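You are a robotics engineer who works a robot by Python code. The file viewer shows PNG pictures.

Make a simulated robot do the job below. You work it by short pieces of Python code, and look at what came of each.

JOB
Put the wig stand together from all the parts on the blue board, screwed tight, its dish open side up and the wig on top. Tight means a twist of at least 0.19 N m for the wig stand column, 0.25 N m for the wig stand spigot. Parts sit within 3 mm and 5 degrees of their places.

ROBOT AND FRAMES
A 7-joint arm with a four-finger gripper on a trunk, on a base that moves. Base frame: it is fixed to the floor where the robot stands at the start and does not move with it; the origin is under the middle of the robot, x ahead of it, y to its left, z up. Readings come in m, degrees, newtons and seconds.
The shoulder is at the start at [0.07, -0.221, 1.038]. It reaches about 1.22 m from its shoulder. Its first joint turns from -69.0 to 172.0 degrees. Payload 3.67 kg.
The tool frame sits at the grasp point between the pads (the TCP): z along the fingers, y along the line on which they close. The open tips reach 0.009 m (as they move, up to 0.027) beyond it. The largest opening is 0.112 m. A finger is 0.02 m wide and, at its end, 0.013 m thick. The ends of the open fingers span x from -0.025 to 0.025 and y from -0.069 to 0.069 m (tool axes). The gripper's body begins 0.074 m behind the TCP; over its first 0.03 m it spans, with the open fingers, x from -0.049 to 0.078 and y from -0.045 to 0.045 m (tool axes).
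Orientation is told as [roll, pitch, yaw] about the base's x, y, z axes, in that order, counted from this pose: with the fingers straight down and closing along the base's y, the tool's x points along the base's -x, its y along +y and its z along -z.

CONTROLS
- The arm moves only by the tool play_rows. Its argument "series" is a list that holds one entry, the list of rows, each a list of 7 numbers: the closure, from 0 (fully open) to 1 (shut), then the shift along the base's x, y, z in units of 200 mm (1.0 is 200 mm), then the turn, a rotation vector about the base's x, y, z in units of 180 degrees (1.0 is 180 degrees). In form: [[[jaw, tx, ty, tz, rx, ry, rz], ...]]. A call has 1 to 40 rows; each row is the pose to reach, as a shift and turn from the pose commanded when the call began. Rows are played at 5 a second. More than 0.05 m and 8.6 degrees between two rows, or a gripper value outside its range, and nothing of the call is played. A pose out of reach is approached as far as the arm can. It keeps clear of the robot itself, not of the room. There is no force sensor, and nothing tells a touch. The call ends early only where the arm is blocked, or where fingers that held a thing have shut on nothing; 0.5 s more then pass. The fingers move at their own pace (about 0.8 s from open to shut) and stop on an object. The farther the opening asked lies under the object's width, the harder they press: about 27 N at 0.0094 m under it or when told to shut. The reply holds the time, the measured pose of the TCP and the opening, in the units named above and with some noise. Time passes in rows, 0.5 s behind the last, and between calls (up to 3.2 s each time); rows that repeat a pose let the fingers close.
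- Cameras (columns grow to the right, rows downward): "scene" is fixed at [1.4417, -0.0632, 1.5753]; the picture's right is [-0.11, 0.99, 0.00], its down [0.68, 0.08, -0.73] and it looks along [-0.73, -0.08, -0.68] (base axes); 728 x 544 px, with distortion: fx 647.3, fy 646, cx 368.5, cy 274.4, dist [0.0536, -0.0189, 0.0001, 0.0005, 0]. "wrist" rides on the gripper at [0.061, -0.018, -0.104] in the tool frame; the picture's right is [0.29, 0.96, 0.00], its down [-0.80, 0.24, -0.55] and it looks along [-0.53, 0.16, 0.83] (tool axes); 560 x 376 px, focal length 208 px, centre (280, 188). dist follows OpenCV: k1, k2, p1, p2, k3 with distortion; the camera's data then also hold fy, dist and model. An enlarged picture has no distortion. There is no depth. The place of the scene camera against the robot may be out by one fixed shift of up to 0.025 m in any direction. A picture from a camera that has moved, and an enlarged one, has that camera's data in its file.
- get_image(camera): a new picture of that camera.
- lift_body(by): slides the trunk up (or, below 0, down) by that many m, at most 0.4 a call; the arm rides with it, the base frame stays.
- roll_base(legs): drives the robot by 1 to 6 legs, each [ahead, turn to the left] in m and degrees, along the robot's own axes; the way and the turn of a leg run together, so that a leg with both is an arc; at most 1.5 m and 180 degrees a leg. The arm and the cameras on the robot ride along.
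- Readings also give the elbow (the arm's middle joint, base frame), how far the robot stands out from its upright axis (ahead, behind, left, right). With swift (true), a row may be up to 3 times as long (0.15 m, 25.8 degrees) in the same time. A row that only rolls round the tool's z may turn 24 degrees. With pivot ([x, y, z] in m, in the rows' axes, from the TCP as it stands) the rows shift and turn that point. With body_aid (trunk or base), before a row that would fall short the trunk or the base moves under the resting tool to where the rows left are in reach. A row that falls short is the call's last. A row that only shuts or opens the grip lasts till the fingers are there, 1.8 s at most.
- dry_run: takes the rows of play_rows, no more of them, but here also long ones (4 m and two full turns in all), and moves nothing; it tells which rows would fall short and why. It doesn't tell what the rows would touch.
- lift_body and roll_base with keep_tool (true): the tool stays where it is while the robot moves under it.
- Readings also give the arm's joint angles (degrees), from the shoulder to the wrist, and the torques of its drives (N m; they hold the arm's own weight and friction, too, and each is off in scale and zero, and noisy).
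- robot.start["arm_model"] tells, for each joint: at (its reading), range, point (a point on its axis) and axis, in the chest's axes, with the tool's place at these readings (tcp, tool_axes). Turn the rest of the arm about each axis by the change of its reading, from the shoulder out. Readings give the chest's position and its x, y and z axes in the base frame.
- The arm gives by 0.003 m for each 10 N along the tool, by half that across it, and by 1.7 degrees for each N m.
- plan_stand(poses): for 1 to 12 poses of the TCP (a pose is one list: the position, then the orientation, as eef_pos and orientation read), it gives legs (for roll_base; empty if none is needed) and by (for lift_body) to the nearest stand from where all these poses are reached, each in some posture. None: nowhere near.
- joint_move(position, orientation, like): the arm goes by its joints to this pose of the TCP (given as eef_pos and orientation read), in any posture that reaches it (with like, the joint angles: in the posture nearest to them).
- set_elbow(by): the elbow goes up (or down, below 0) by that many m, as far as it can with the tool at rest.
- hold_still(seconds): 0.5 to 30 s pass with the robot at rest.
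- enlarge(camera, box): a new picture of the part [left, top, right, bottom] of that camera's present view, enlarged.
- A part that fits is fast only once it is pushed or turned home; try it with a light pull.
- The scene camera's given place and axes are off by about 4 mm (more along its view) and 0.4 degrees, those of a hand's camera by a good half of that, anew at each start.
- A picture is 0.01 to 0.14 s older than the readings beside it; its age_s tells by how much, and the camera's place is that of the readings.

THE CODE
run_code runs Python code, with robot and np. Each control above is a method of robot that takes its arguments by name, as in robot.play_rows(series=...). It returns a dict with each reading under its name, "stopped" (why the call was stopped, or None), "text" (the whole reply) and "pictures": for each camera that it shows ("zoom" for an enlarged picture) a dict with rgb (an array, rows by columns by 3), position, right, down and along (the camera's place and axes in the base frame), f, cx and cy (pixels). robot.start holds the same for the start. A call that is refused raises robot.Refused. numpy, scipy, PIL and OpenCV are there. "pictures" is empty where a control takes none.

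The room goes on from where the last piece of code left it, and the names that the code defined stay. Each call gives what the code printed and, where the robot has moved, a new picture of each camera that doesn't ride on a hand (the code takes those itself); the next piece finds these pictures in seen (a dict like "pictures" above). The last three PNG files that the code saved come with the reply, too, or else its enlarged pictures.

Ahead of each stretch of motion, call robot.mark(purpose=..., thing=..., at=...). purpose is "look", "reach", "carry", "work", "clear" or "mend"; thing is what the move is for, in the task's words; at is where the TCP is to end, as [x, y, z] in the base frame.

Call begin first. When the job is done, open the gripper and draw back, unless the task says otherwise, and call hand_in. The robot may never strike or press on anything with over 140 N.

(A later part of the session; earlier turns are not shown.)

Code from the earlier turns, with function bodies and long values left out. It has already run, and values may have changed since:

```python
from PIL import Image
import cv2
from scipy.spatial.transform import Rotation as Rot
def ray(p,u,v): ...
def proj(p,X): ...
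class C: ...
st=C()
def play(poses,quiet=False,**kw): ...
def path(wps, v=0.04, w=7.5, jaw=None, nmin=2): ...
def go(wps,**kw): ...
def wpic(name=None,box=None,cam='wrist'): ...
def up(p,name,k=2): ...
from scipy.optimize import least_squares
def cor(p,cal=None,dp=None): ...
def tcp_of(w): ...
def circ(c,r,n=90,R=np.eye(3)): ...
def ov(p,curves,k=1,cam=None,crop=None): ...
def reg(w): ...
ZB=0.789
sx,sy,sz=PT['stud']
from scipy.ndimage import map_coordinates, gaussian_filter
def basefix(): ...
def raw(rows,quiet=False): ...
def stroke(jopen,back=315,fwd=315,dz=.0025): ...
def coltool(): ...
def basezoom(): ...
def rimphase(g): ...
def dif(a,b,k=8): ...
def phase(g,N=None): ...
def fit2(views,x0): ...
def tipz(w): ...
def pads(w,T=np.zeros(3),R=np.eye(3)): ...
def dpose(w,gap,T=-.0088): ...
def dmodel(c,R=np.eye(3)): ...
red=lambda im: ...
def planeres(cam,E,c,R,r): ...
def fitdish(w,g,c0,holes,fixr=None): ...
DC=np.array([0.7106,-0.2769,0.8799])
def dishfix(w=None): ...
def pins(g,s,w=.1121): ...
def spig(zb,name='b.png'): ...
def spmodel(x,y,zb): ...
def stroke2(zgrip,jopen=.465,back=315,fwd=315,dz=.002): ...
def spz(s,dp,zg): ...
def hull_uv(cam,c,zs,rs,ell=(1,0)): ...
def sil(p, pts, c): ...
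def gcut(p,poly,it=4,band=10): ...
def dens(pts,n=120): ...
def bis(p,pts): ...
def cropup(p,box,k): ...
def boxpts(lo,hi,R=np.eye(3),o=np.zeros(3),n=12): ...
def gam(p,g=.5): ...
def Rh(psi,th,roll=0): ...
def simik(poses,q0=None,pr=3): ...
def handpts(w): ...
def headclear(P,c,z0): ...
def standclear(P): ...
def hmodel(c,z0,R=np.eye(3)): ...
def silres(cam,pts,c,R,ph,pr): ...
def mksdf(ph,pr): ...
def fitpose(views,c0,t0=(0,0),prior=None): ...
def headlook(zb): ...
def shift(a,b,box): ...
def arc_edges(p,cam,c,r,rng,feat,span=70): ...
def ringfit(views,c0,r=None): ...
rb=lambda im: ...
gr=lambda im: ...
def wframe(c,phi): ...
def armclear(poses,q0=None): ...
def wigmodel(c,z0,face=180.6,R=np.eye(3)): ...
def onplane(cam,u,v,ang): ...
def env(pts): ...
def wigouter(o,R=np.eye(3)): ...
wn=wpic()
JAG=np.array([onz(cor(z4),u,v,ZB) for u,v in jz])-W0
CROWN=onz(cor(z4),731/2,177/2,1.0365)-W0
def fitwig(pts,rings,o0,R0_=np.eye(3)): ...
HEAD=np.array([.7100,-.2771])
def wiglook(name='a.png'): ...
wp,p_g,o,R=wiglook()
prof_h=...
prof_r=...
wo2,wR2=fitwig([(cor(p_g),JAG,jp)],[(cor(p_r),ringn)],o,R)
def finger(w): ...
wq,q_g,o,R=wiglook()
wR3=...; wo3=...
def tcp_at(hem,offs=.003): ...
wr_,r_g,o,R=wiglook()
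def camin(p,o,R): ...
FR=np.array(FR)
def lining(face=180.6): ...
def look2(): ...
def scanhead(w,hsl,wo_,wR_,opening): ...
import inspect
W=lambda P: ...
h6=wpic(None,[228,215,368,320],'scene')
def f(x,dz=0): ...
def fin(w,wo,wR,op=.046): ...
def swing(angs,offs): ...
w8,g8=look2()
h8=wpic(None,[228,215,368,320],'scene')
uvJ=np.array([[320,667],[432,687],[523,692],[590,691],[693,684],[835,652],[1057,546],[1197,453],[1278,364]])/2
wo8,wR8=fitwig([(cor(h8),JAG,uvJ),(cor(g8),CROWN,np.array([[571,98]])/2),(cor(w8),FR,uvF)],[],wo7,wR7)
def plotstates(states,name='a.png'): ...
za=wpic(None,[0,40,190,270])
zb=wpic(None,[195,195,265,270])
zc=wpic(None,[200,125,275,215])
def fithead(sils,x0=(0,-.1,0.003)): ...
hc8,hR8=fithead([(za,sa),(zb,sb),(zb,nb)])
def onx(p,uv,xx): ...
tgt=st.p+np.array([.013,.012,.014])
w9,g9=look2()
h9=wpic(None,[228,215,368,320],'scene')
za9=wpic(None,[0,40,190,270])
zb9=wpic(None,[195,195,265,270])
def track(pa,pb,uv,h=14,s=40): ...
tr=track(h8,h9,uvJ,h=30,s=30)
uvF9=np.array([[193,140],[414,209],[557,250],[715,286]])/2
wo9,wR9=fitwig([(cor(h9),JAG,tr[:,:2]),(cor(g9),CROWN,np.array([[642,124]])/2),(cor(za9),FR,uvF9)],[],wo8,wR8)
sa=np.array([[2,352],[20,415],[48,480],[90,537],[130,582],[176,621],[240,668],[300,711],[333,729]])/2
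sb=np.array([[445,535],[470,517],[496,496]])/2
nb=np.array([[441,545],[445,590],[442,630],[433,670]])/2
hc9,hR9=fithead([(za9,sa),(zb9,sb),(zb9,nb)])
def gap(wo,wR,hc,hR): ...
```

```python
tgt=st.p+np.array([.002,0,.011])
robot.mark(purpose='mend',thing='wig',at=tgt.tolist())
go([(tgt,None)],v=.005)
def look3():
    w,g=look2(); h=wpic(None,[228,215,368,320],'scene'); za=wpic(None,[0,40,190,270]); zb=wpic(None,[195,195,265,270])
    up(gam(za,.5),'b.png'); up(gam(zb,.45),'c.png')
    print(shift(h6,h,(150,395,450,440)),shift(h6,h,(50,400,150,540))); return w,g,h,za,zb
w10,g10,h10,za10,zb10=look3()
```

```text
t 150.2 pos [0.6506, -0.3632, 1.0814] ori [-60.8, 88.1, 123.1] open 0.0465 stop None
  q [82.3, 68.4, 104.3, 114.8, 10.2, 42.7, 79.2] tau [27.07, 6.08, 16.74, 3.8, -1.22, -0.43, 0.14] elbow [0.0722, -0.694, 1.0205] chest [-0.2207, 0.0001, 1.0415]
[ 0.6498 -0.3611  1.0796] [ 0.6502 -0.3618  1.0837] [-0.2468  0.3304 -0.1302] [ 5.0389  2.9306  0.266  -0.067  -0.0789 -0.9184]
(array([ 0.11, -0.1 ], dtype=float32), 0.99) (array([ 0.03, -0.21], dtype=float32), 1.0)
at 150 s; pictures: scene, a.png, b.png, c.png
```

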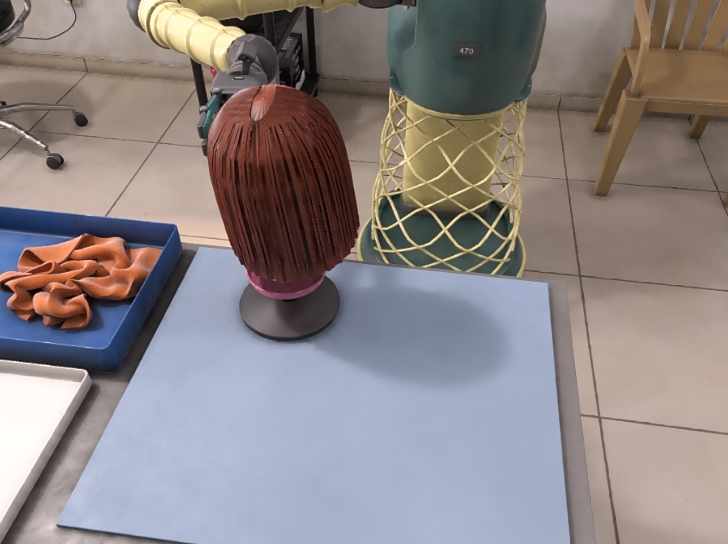

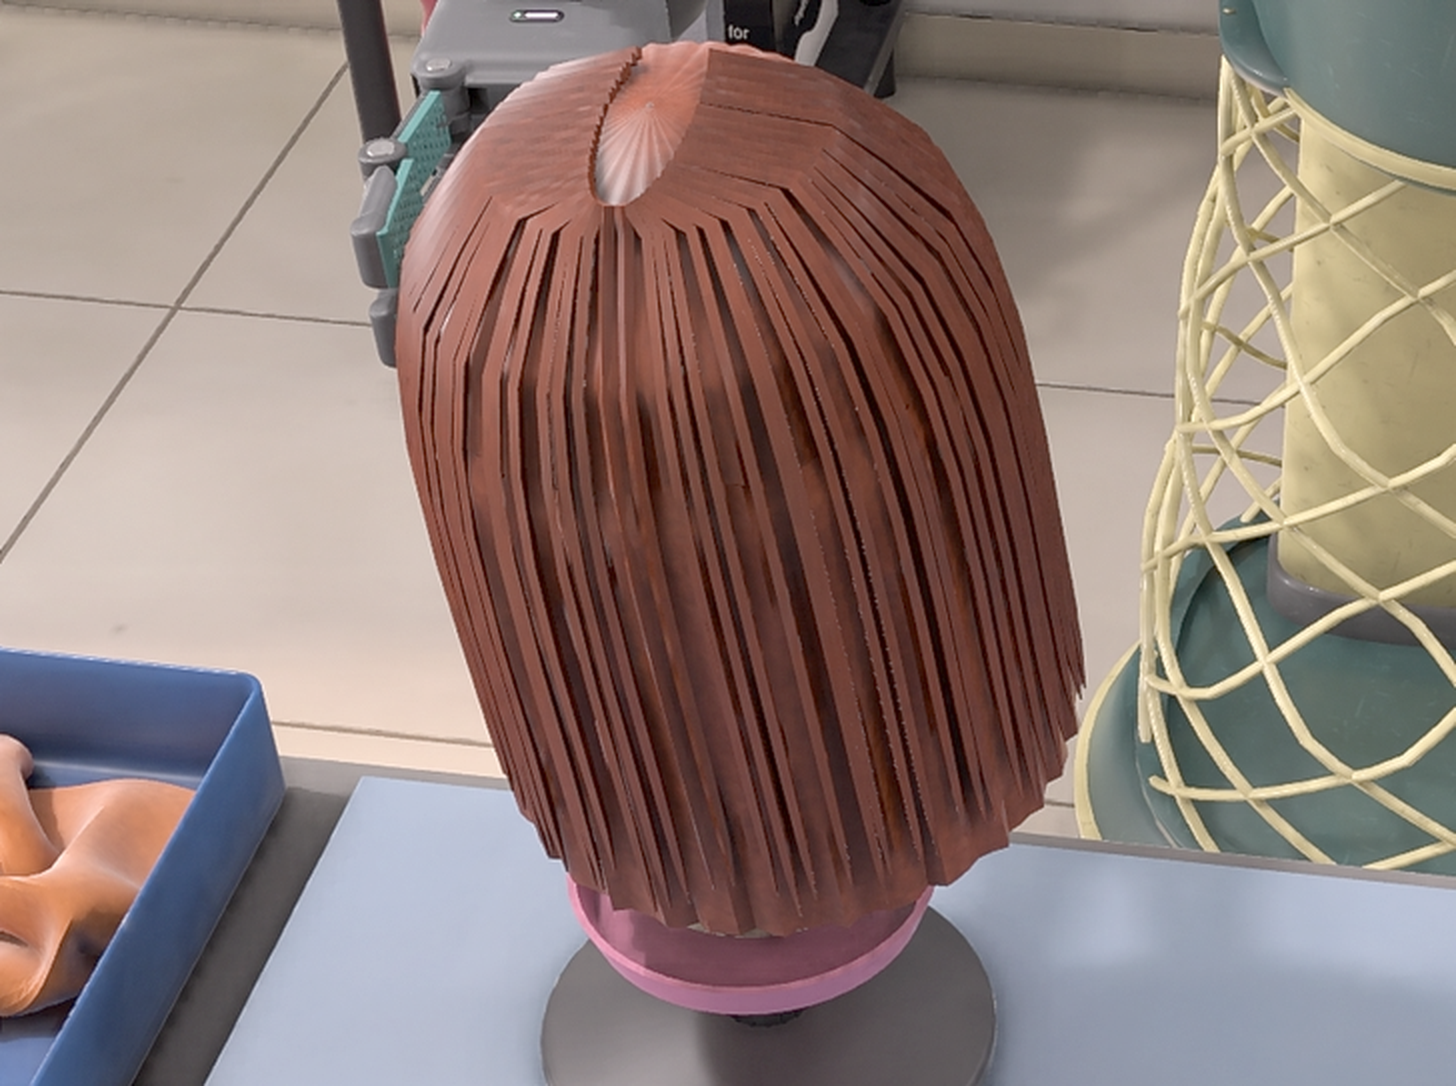

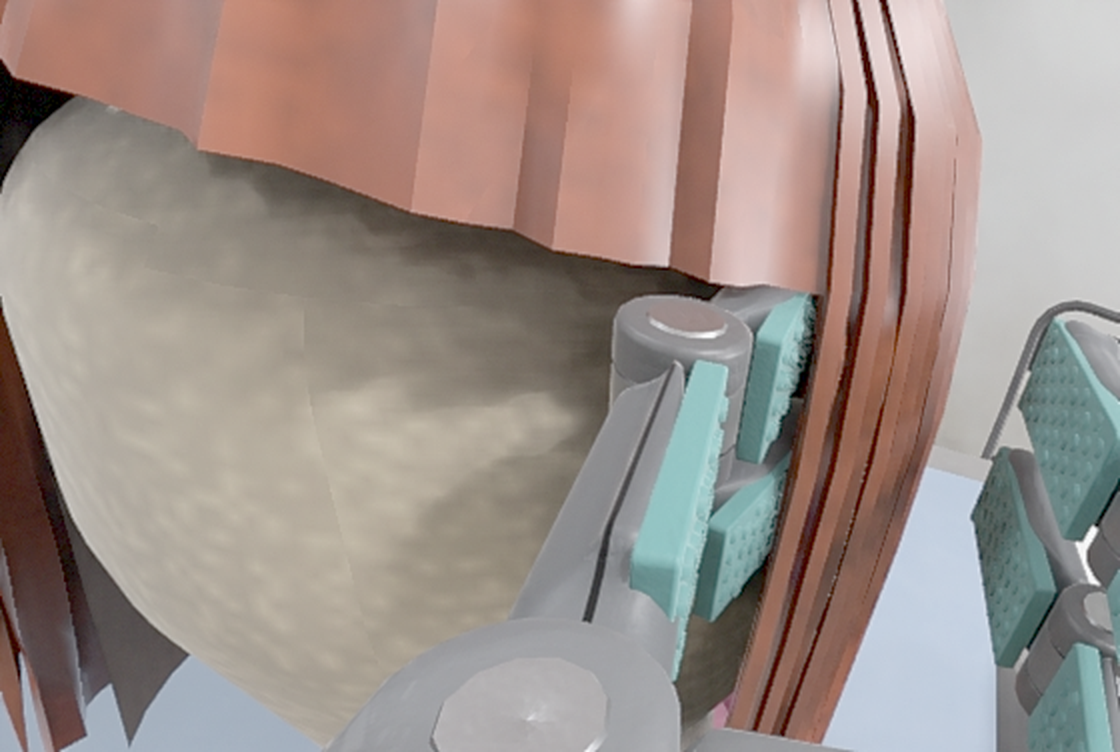

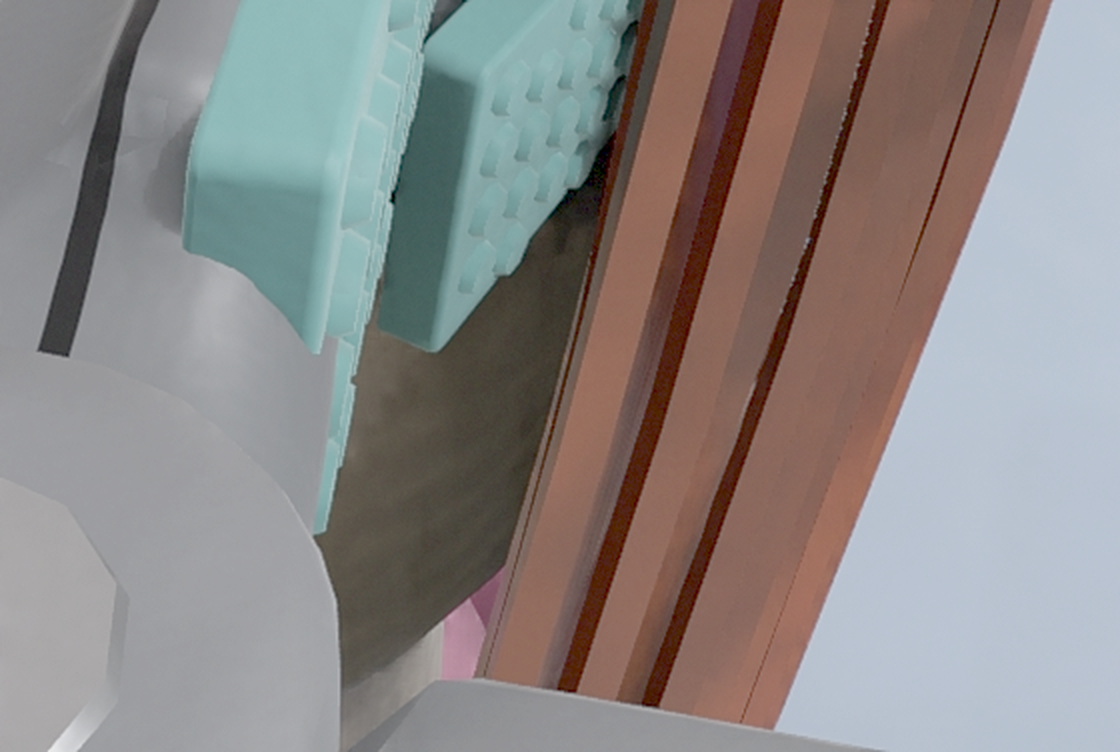

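```python
uvJ9=np.array([[341,680],[461,710],[557,722],[625,723],[727,724],[873,697],[1094,597],[1231,504],[1308,412]])/2
tr=track(h9,h10,uvJ9,h=24,s=30); print((tr*[2,2,1]).round(2).tolist())
uvF10=np.array([[198,148],[411,210],[552,248],[709,283]])/2
wo10,wR10=fitwig([(cor(h10),JAG,tr[:,:2]),(cor(g10),CROWN,np.array([[649,106]])/2),(cor(za10),FR,uvF10)],[],wo9,wR9); uvJ10=tr[:,:2]
fin(w10,wo10,wR10,.0465)
sa=np.array([[75,96],[35,132],[5,185],[2,300],[22,390],[48,470],[80,535],[130,600],[187,653],[250,699],[320,743]])/2
sb=np.array([[445,619],[470,598],[500,572]])/2
nb=np.array([[442,630],[443,675]])/2
hc10,hR10=fithead([(za10,sa),(zb10,sb),(zb10,nb)])
print('head centre in wig',(hc10+hR10[:,2]*.148-wo10)@wR10); gap(wo10,wR10,hc10,hR10)
w8_=w8; w8=w10; onx(zb10,[[435,351],[610,135]],-.025); w8=w8_
up(gam(h10,.7),'a.png')
```

```text
[[341.0, 680.0, 0.93], [411.0, 670.0, 0.93], [499.0, 686.0, 0.46], [633.0, 741.0, 0.57], [681.0, 696.0, 0.62], [873.0, 697.0, 0.97], [1052.0, 577.0, 0.96], [1189.0, 488.0, 0.95], [1270.0, 396.0, 0.91]]
o [ 0.6893 -0.2609  0.9291] rpy [5.1086 5.1589 0.2149] axis [ 0.0899 -0.0887  0.992 ] res 6.51 25.56 sd [0.001  0.0008 0.0005 0.0071 0.0053 0.0086]
[-0.026  -0.0232  0.0254] wig r,ang,h 0.069 -113.6 0.1289 base [ 0.6731 -0.3355  1.0538]
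[ 0.     -0.0232  0.0254] wig r,ang,h 0.0683 -115.6 0.1548 base [ 0.6736 -0.3362  1.0798]
[ 0.026  -0.0232  0.0254] wig r,ang,h 0.0677 -117.6 0.1807 base [ 0.6741 -0.3369  1.1058]
[-0.026  -0.0362  0.0204] wig r,ang,h 0.0607 -123.5 0.1277 base [ 0.6672 -0.3228  1.0543]
[ 0.     -0.0362  0.0204] wig r,ang,h 0.0604 -125.8 0.1536 base [ 0.6677 -0.3235  1.0803]
[ 0.026  -0.0362  0.0204] wig r,ang,h 0.0603 -128.1 0.1795 base [ 0.6682 -0.3242  1.1063]
wig axis at z=1.03 [ 0.6984 -0.27    1.03  ] tool in wig [ 4.1182 -3.837  -3.8179]
tilt [-4.8756 -3.2018] dz [-0.0019  0.      0.0006] res [-0.  -0.1 -0.4 -0.5  0.3  0.9  1.   0.3 -0.5 -0.9 -0.5 -0.2  0.   0.4
 -0.5  0.1  0.   0.4] sd [0.01   0.0115 0.001  0.0013 0.0006] centre [ 0.7025 -0.265   1.0273]
head centre in wig [0.0043 0.0048 0.099 ]
0.11 [ 0.0117  0.0113 -0.0006 -0.0014]
0.127 [ 0.0142  0.0141  0.0018 -0.0004]
0.147 [0.0174 0.0178 0.0049 0.0014]
[[-0.025  -0.0259 -0.0231]
 [-0.025  -0.0202 -0.0028]] dir 15.8
at 150 s; pictures: a.png
```

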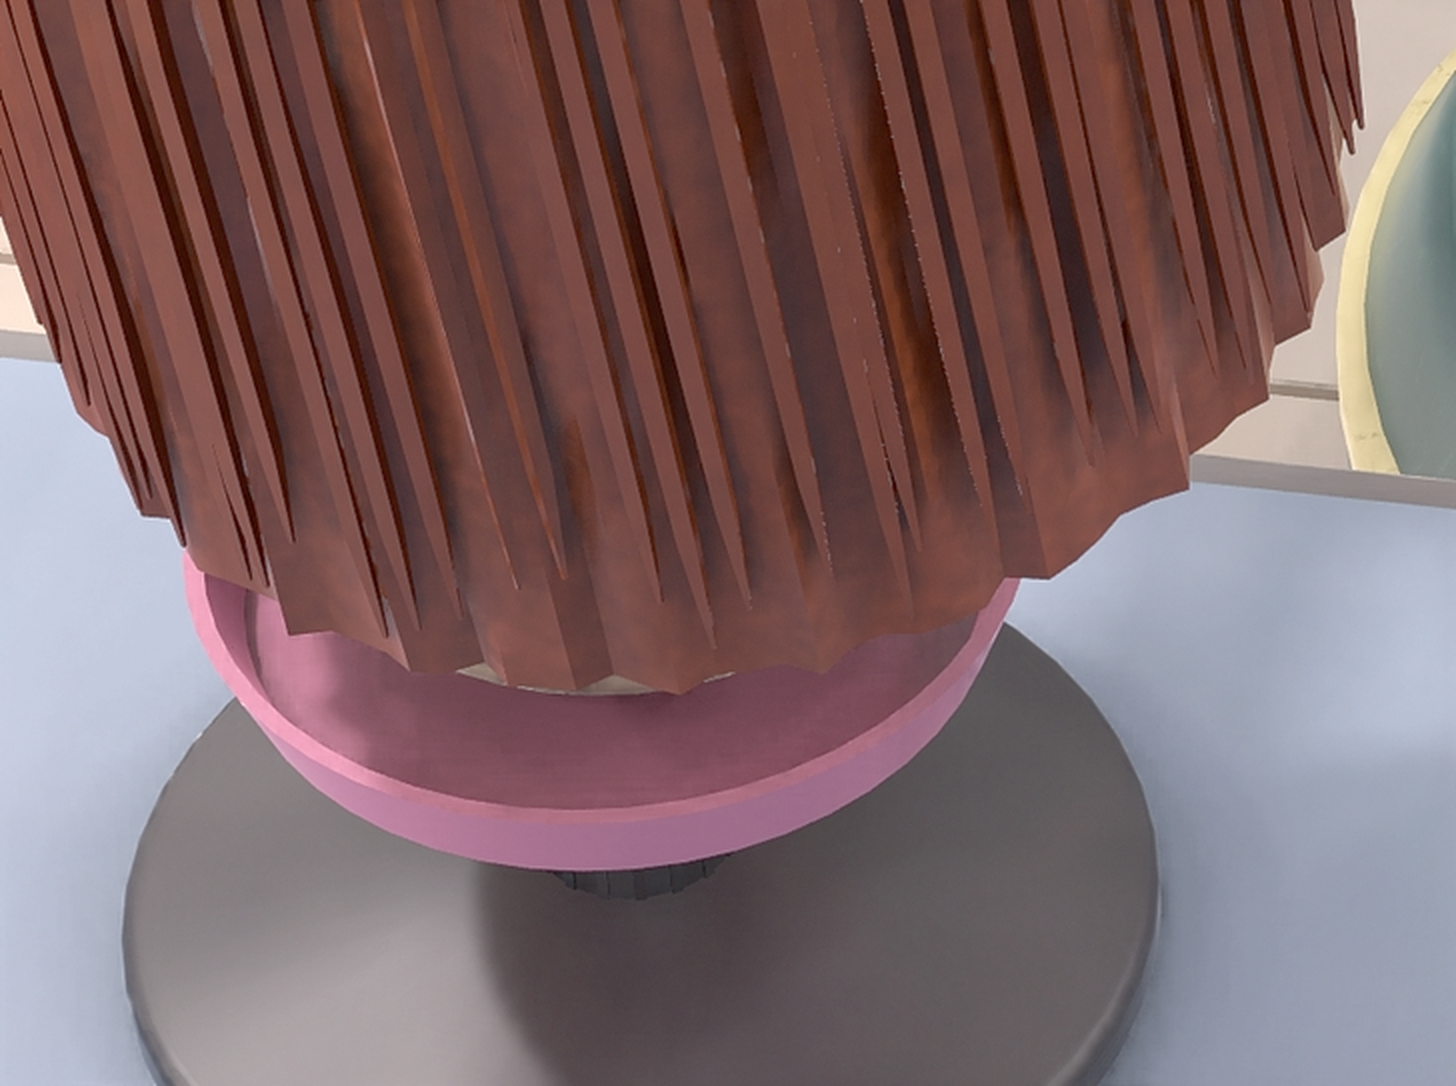

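```python
kn=np.array([0,-.0365,-.025]); K0=st.p+st.R@kn; RK=st.R.copy()
rad=np.array([np.cos(np.radians(-141)),np.sin(np.radians(-141)),0])
def kp(dz,out,yaw):
    R=Rot.from_rotvec([0,0,np.radians(yaw)]).as_matrix()@RK; return (K0+rad*out+[0,0,dz]-R@kn,R)
poses=path([kp(.012,.002,0),kp(.019,.014,5),kp(.019,.038,14)],v=.008,w=4)
print(len(poses)); armclear(poses[-1:])
robot.mark(purpose='mend',thing='wig',at=poses[-1][1].tolist())
play(poses)
w11,g11,h11,za11,zb11=look3(); up(gam(w11,.5),'b.png'); up(gam(h11,.7),'c.png')
```

```text
7
0 [ 0.628 -0.378  1.103] [ 87.  75. 101. 113.  24.  22.  69.] elbow [ 0.02 -0.71  1.04] fore 0.219 hand 0.015 stand 0.168
t 152.1 pos [0.6323, -0.3773, 1.0998] ori [-71.7, 88.2, 125.4] open 0.046 stop None
  q [86.3, 74.0, 101.4, 113.1, 21.5, 23.4, 70.9] tau [27.13, 7.79, 18.45, 2.73, -0.82, -1.13, -0.04] elbow [0.0295, -0.7135, 1.0414] chest [-0.2204, -0.0009, 1.0415]
[ 0.6331 -0.3768  1.0984] [ 0.6282 -0.378   1.1027] [-0.2588 -0.0875 -1.1339] [ 4.7685  7.4944 -3.5216  0.6736 -1.8867 -2.8293]
(array([-36.56,   0.54], dtype=float32), 0.89) (array([-606.54, -182.14], dtype=float32), 0.08)
at 153 s; pictures: scene, a.png, b.png, c.png
```

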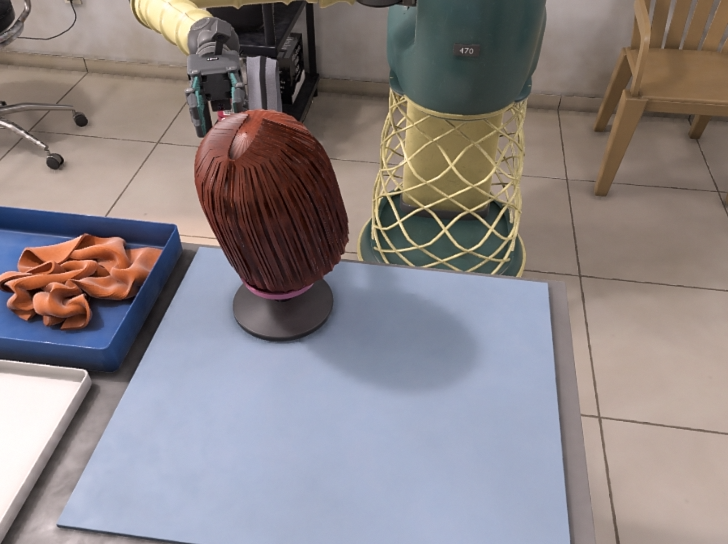

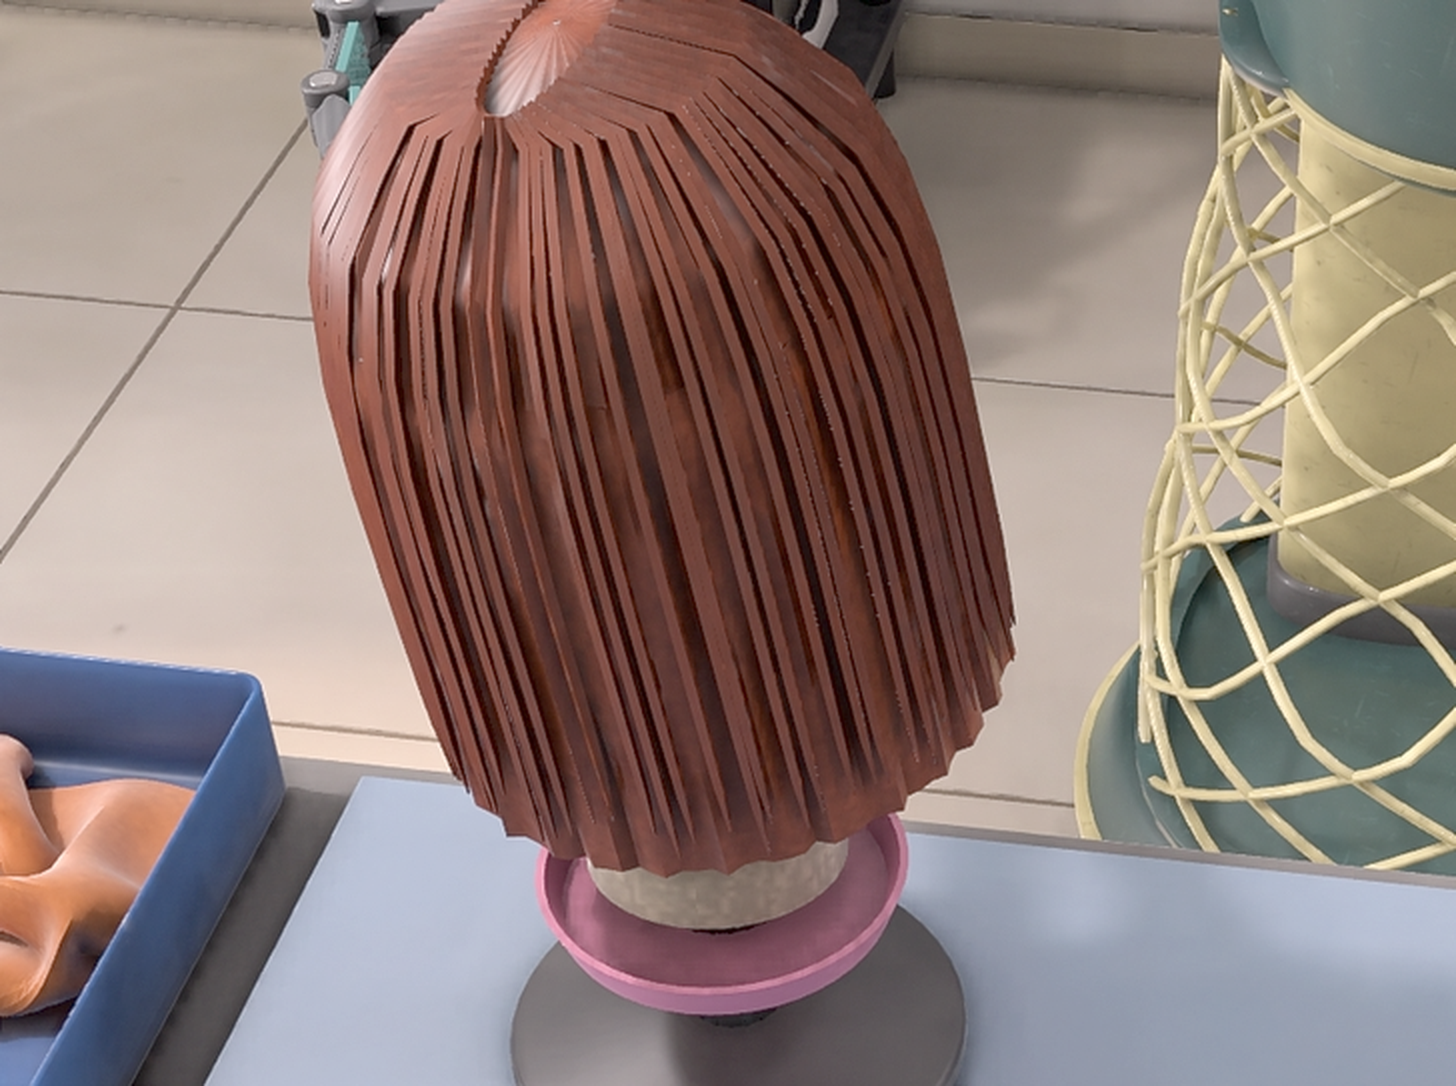

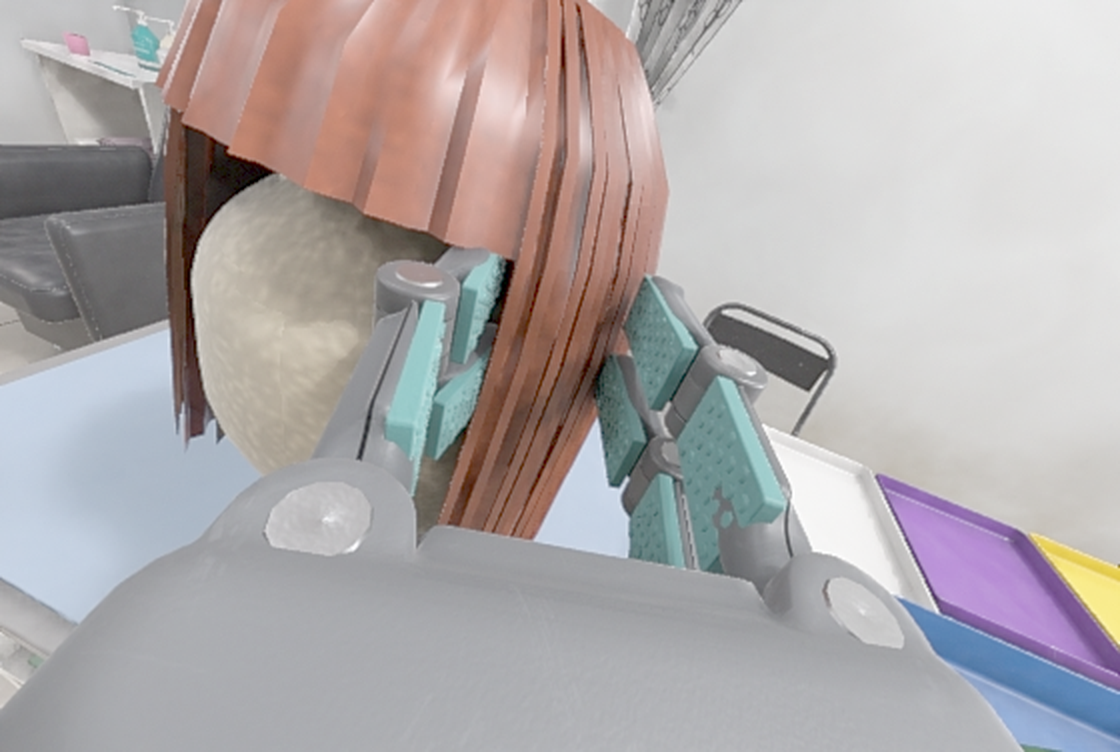

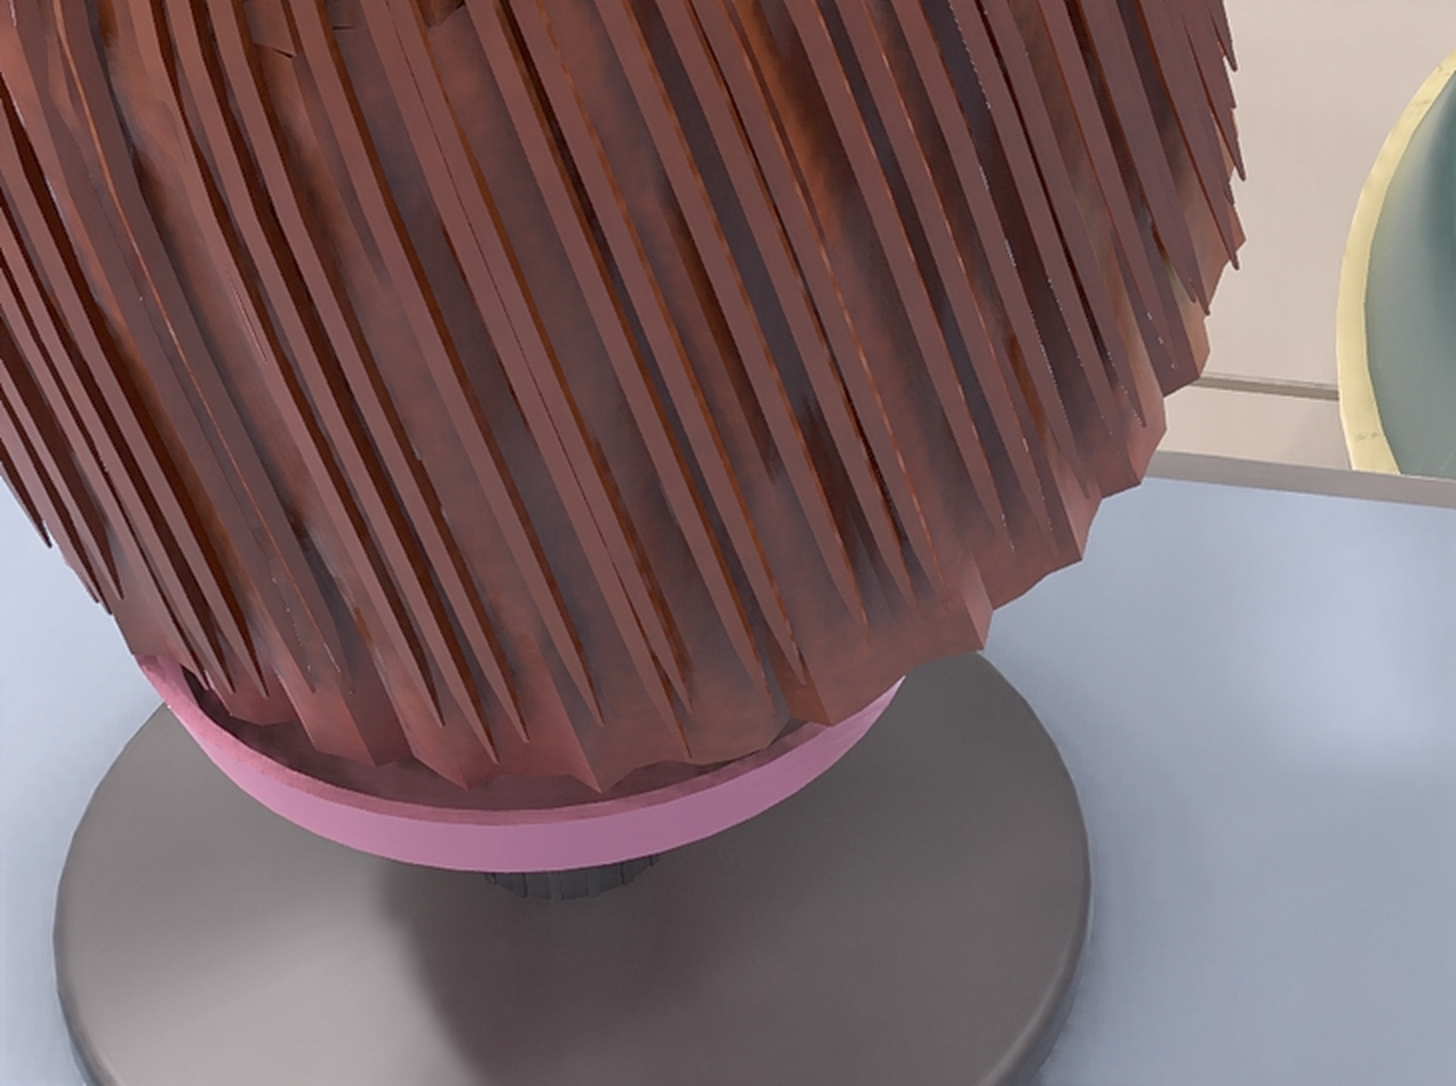

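```python
w12=wpic(); reg(w12); print(tcp_of(w12)[0],st.p,np.degrees(Rot.from_matrix(tcp_of(w12)[1]@st.R.T).as_rotvec()))
g12=wpic(None,[115,100,435,340],'scene'); h12=wpic(None,[215,225,365,345],'scene')
up(gam(g12,.7),'a.png'); up(gam(w12,.5),'b.png')
z12=wpic(None,[90,70,350,290]); up(gam(z12,.5),'c.png')
```

```text
[ 0.6298 -0.377   1.1011] [ 0.6282 -0.378   1.1027] [-0.1977 -0.1173 -0.1703]
at 154 s; pictures: a.png, b.png, c.png
```

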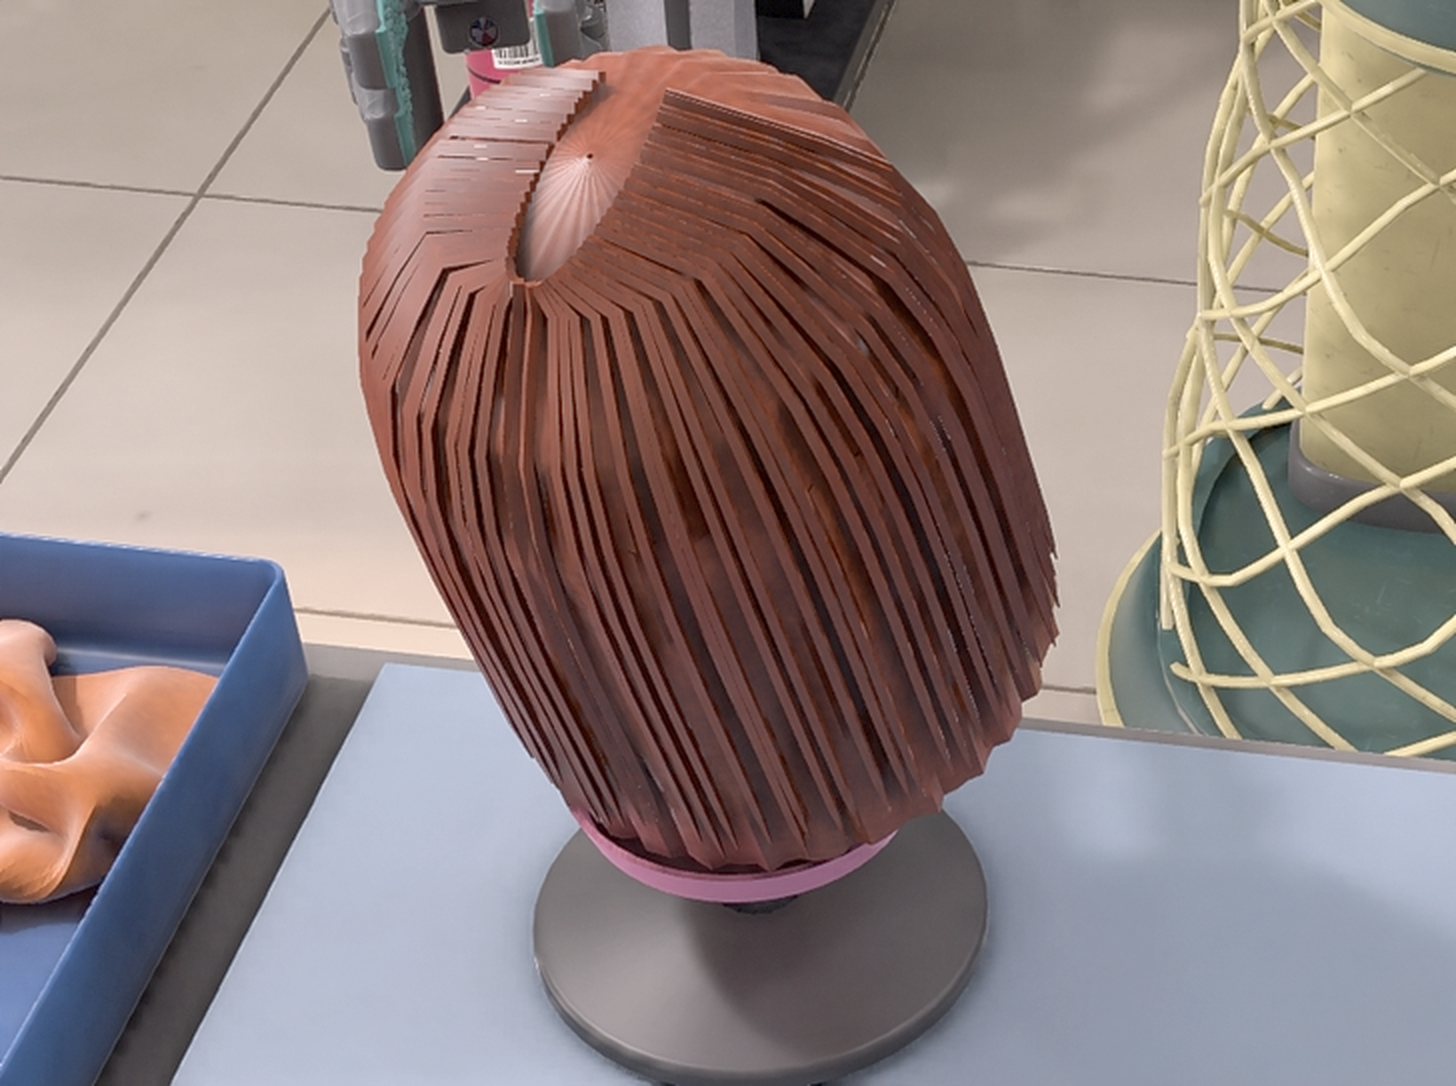

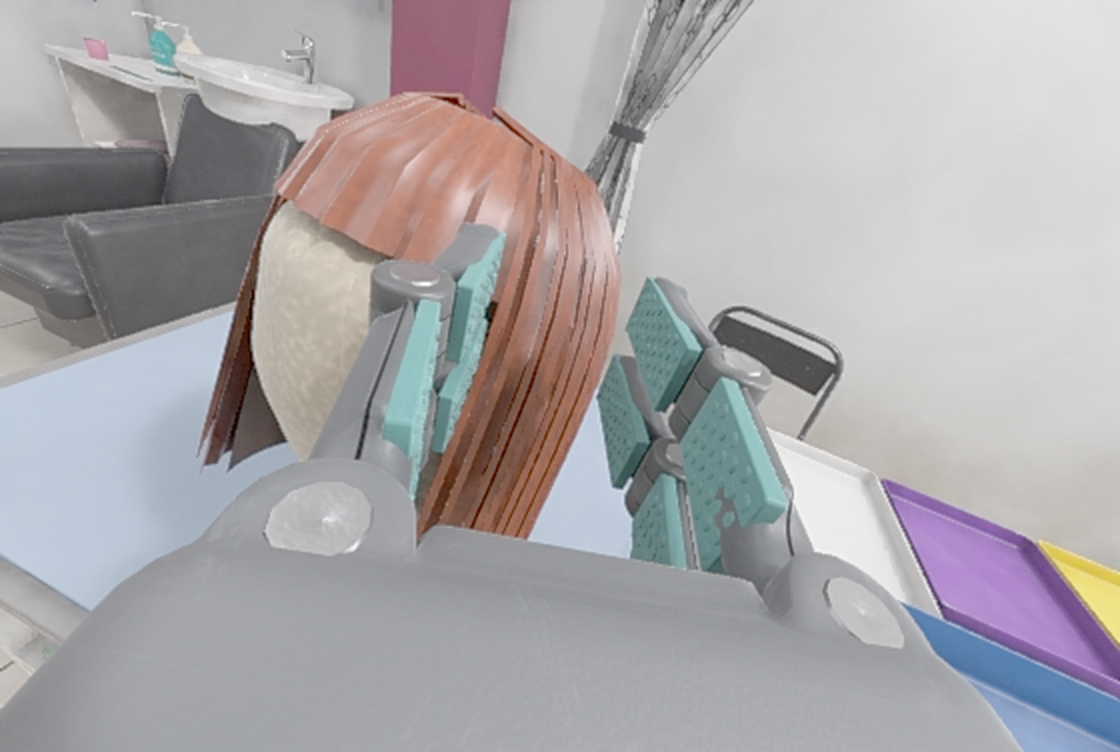

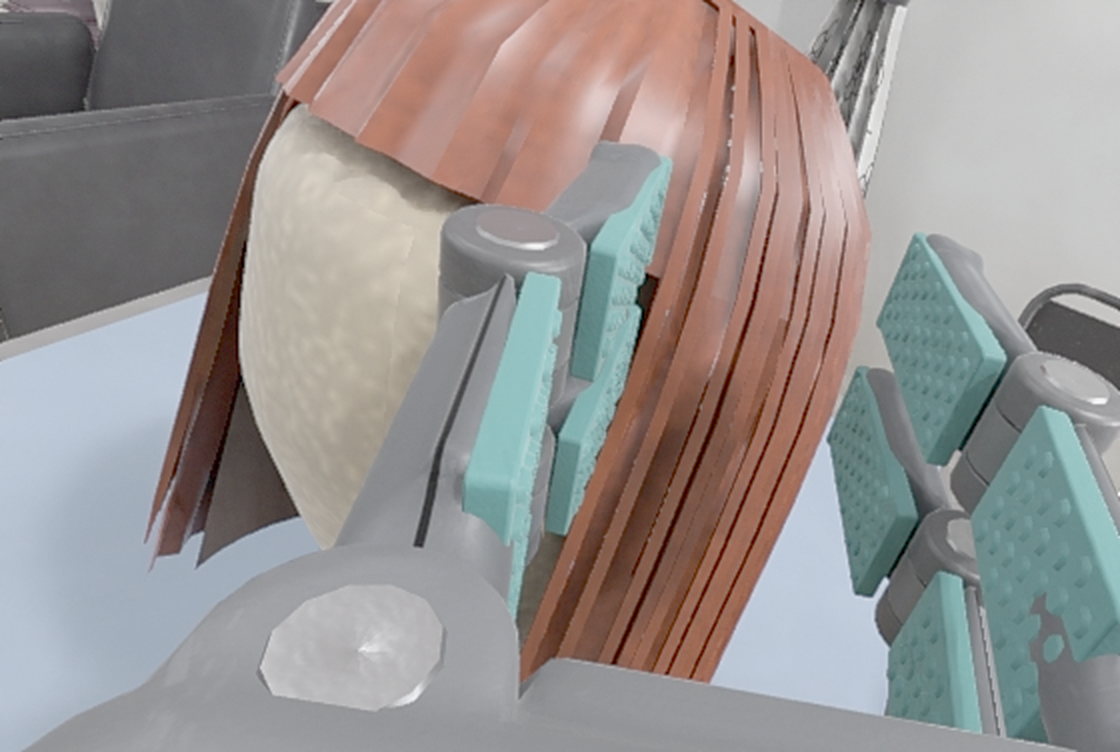

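```python
h13=wpic(None,[228,215,368,320],'scene'); print(shift(h11,h13,(200,250,500,400)))
uvJ12=np.array([[135,655],[230,715],[315,750],[378,765],[468,790],[602,792],[832,726],[984,651],[1082,560]])/2
wo12,wR12=fitwig([(cor(h11),JAG,uvJ12),(cor(g12),CROWN,np.array([[590,156]])/2),(cor(z12),FR[:2],np.array([[356,138],[432,178]])/2)],[],wo10,wR10)
# stand shift
from scipy.optimize import minimize
def edges(p,c,r,angs,L=14):
    q=cor(p); G=gaussian_filter(p['rgb'].astype(float),(1,1,0)); out=[]
    for a in np.radians(angs):
        d=np.array([np.cos(a),np.sin(a),0]); u=proj(q,np.array(c)+r*d)[0]; t=proj(q,np.array(c)+r*d+.001*np.array([-d[1],d[0],0]))[0]-u; n=np.array([t[1],-t[0]])/np.linalg.norm(t)
        s=np.arange(-L,L+.1,.25); P=u+s[:,None]*n; v=np.stack([map_coordinates(G[...,k],[P[:,1]-.5,P[:,0]-.5],order=1) for k in range(3)],1); g=np.linalg.norm(np.gradient(v,axis=0),axis=1); out.append(P[g.argmax()])
    return np.array(out)
def basefit(p,c0,angs):
    c=np.array(c0,float)
    for L in(16,6):
        E=edges(p,c,.085,angs,L); X=[]
        for u,v in E:
            o,d=ray(cor(p),u,v); X.append(o+d*(c[2]-o[2])/d[2])
        X=np.array(X); s=least_squares(lambda x:(np.hypot(*(X[:,:2]-x[:2]).T)-x[2])*1000,[*c[:2],.085],loss='soft_l1',f_scale=.3); c[:2]=s.x[:2]
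    print(s.x,np.abs(s.fun).mean()); return s.x[:2]
A=list(range(-115,-60,3))+list(range(60,125,3))
b0=basefit(h6,[sx,sy,ZB+.008],A); b1=basefit(h13,[sx+.001,sy-.013,ZB+.008],A); DS=b1-b0; print('stand shift',DS)
HEAD0=np.array(HEAD); DC0=np.array(DC); HEAD=HEAD0+DS; DC=DC0+np.r_[DS,0]; SX=np.array([sx,sy])+DS
sa=np.array([[290,113],[268,150],[252,210],[243,280],[241,350],[250,405],[270,460],[297,510],[320,547]])/2
hc12,hR12=fithead([(z12,sa)],(0,0,0))
print('head centre in wig',(hc12+hR12[:,2]*.148-wo12)@wR12,'upright',(np.r_[HEAD,1.03]-wo12)@wR12)
print('wig axis at 1.03',wo12+wR12[:,2]*(1.03-wo12[2])/wR12[2,2],HEAD)
Image.fromarray(ov(gam(z12,.5),[circ(wo12,.0875,90,wR12),wo12+FR@wR12.T]+[np.vstack([circ([*HEAD,.882+h],np.interp(h,prof_h,prof_r),90) for h in(.1,.14,.18,.21)])],2)).save('a.png')
```

```text
(array([-3.53,  7.15], dtype=float32), 0.89)
o [ 0.6737 -0.2811  0.9102] rpy [  0.8373  18.8651 -11.6865] axis [ 0.3136 -0.0798  0.9462] res 1.29 7.75 sd [0.0005 0.0004 0.0004 0.0037 0.0035 0.005 ]
[ 0.7081 -0.278   0.0851] 0.45586914124568184
[ 0.71   -0.289   0.0852] 0.512435678958817
stand shift [ 0.0019 -0.011 ]
tilt [-0.841   1.4195] dz [-0.0039  0.0001 -0.    ] res [-0.1  0.1 -0.3 -0.1  0.4  0.4  0.  -0.3 -0.2  0.1 -0. ] sd [0.0648 0.0504 0.0065 0.0013 0.0013] centre [ 0.7154 -0.2861  1.026 ]
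head centre in wig [0.0021 0.0054 0.1231] upright [-0.0021  0.0028  0.1259]
wig axis at 1.03 [ 0.7135 -0.2912  1.03  ] [ 0.7119 -0.2881]
at 154 s; pictures: a.png
```

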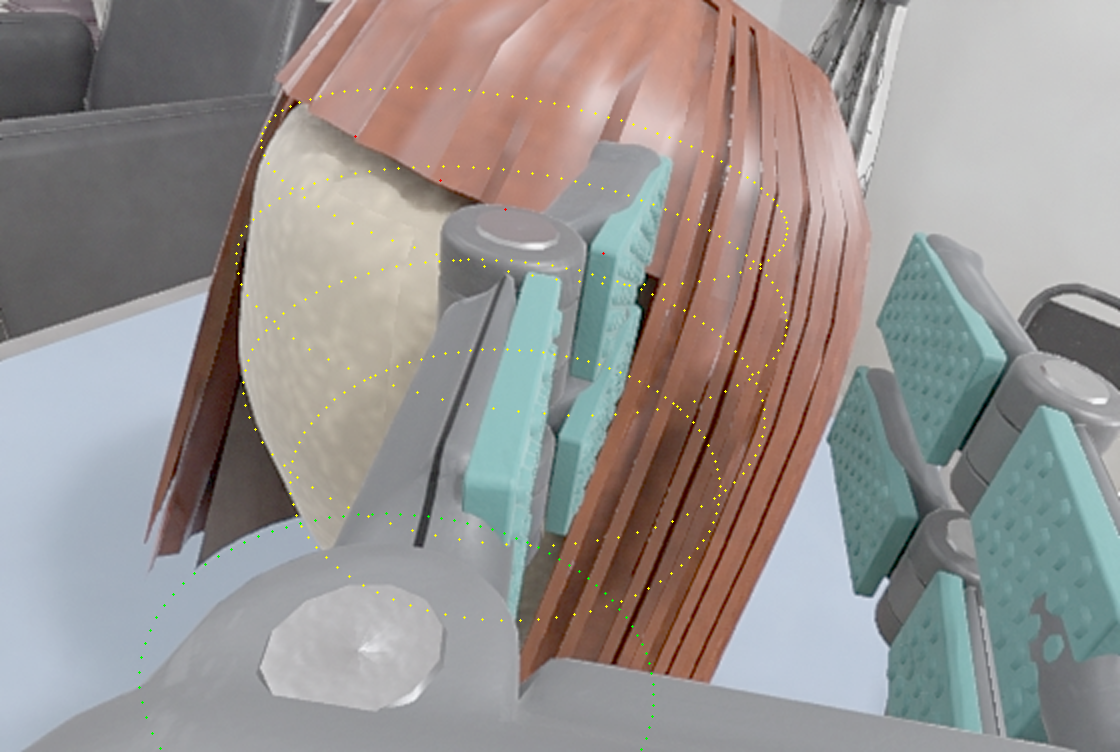

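```python
tr=track(h11,h13,uvJ12,h=20,s=14); print((tr*[2,2,1]).round(2).tolist())
Image.fromarray(gam(h13,.7)['rgb']).resize((1456,1086),Image.BICUBIC).save('a.png')
wo12,wR12=fitwig([(cor(h13),JAG,tr[:,:2]),(cor(g12),CROWN,np.array([[590,156]])/2),(cor(z12),FR[:2],np.array([[356,138],[432,178]])/2)],[],wo12,wR12)
print('upright head centre in wig',(np.r_[HEAD,1.03]-wo12)@wR12)
for nm,w_,o_,R_ in [('wp2',wp,wo2,wR2),('wn2',wn,wo2,wR2),('wq3',wq,wo3,wR3),('wr3',wr_,wo3,wR3),('wp3',wp,wo3,wR3)]:
    T,Rt=tcp_of(w_); L=(T-o_)@R_; print(nm,L,np.hypot(*L[:2]),np.degrees(np.arctan2(L[1],L[0])),Rot.from_matrix(R_.T@Rt@Rh(0,0).T).as_euler('ZYX',degrees=True))
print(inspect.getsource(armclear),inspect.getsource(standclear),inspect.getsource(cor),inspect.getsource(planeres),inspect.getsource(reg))
print([ (j['range']) for j in robot.start['arm_model']['joints']] if 'joints' in robot.start['arm_model'] else robot.start['arm_model'].keys())
```

```text
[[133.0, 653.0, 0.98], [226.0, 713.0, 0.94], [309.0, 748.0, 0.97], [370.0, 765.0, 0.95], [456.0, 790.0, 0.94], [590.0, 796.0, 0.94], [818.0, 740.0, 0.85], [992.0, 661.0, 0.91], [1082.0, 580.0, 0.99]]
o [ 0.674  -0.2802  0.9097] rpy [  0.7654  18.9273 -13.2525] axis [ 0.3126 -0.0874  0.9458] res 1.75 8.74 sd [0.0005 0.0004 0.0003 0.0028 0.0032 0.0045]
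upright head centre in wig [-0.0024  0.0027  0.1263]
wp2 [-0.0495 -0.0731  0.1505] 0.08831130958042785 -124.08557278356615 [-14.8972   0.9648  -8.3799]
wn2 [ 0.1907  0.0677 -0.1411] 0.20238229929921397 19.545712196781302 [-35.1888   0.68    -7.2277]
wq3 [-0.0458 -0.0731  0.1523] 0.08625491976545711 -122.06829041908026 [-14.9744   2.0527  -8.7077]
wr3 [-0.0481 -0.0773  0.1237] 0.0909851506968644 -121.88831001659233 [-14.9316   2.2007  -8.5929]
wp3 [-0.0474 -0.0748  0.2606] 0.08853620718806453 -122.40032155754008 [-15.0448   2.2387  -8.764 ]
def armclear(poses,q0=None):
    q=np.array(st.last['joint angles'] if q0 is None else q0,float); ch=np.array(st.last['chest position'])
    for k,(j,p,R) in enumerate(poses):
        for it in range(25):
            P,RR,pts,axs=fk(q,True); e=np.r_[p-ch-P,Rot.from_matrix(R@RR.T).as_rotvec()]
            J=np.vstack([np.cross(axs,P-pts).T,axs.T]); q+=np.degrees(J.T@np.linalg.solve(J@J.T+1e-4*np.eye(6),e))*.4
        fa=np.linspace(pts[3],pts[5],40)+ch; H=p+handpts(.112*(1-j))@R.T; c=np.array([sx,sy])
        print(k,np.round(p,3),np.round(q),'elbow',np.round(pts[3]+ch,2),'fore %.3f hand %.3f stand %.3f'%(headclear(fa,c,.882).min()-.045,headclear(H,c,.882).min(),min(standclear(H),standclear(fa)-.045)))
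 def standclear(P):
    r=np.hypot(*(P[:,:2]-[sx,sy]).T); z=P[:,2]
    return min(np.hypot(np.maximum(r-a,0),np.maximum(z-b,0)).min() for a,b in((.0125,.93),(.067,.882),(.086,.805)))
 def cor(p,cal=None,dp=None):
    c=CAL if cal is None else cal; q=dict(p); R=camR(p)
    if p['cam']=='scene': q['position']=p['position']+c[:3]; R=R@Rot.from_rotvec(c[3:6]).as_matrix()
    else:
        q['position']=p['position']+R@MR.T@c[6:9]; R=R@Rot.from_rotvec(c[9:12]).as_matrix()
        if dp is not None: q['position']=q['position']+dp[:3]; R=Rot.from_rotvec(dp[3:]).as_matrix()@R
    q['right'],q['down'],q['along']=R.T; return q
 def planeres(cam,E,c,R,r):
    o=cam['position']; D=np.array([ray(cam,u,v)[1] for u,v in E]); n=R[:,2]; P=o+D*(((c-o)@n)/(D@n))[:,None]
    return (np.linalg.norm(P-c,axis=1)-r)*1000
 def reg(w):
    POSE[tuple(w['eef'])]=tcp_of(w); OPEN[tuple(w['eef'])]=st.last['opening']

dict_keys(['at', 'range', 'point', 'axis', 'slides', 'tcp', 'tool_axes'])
at 154 s; pictures: a.png
```

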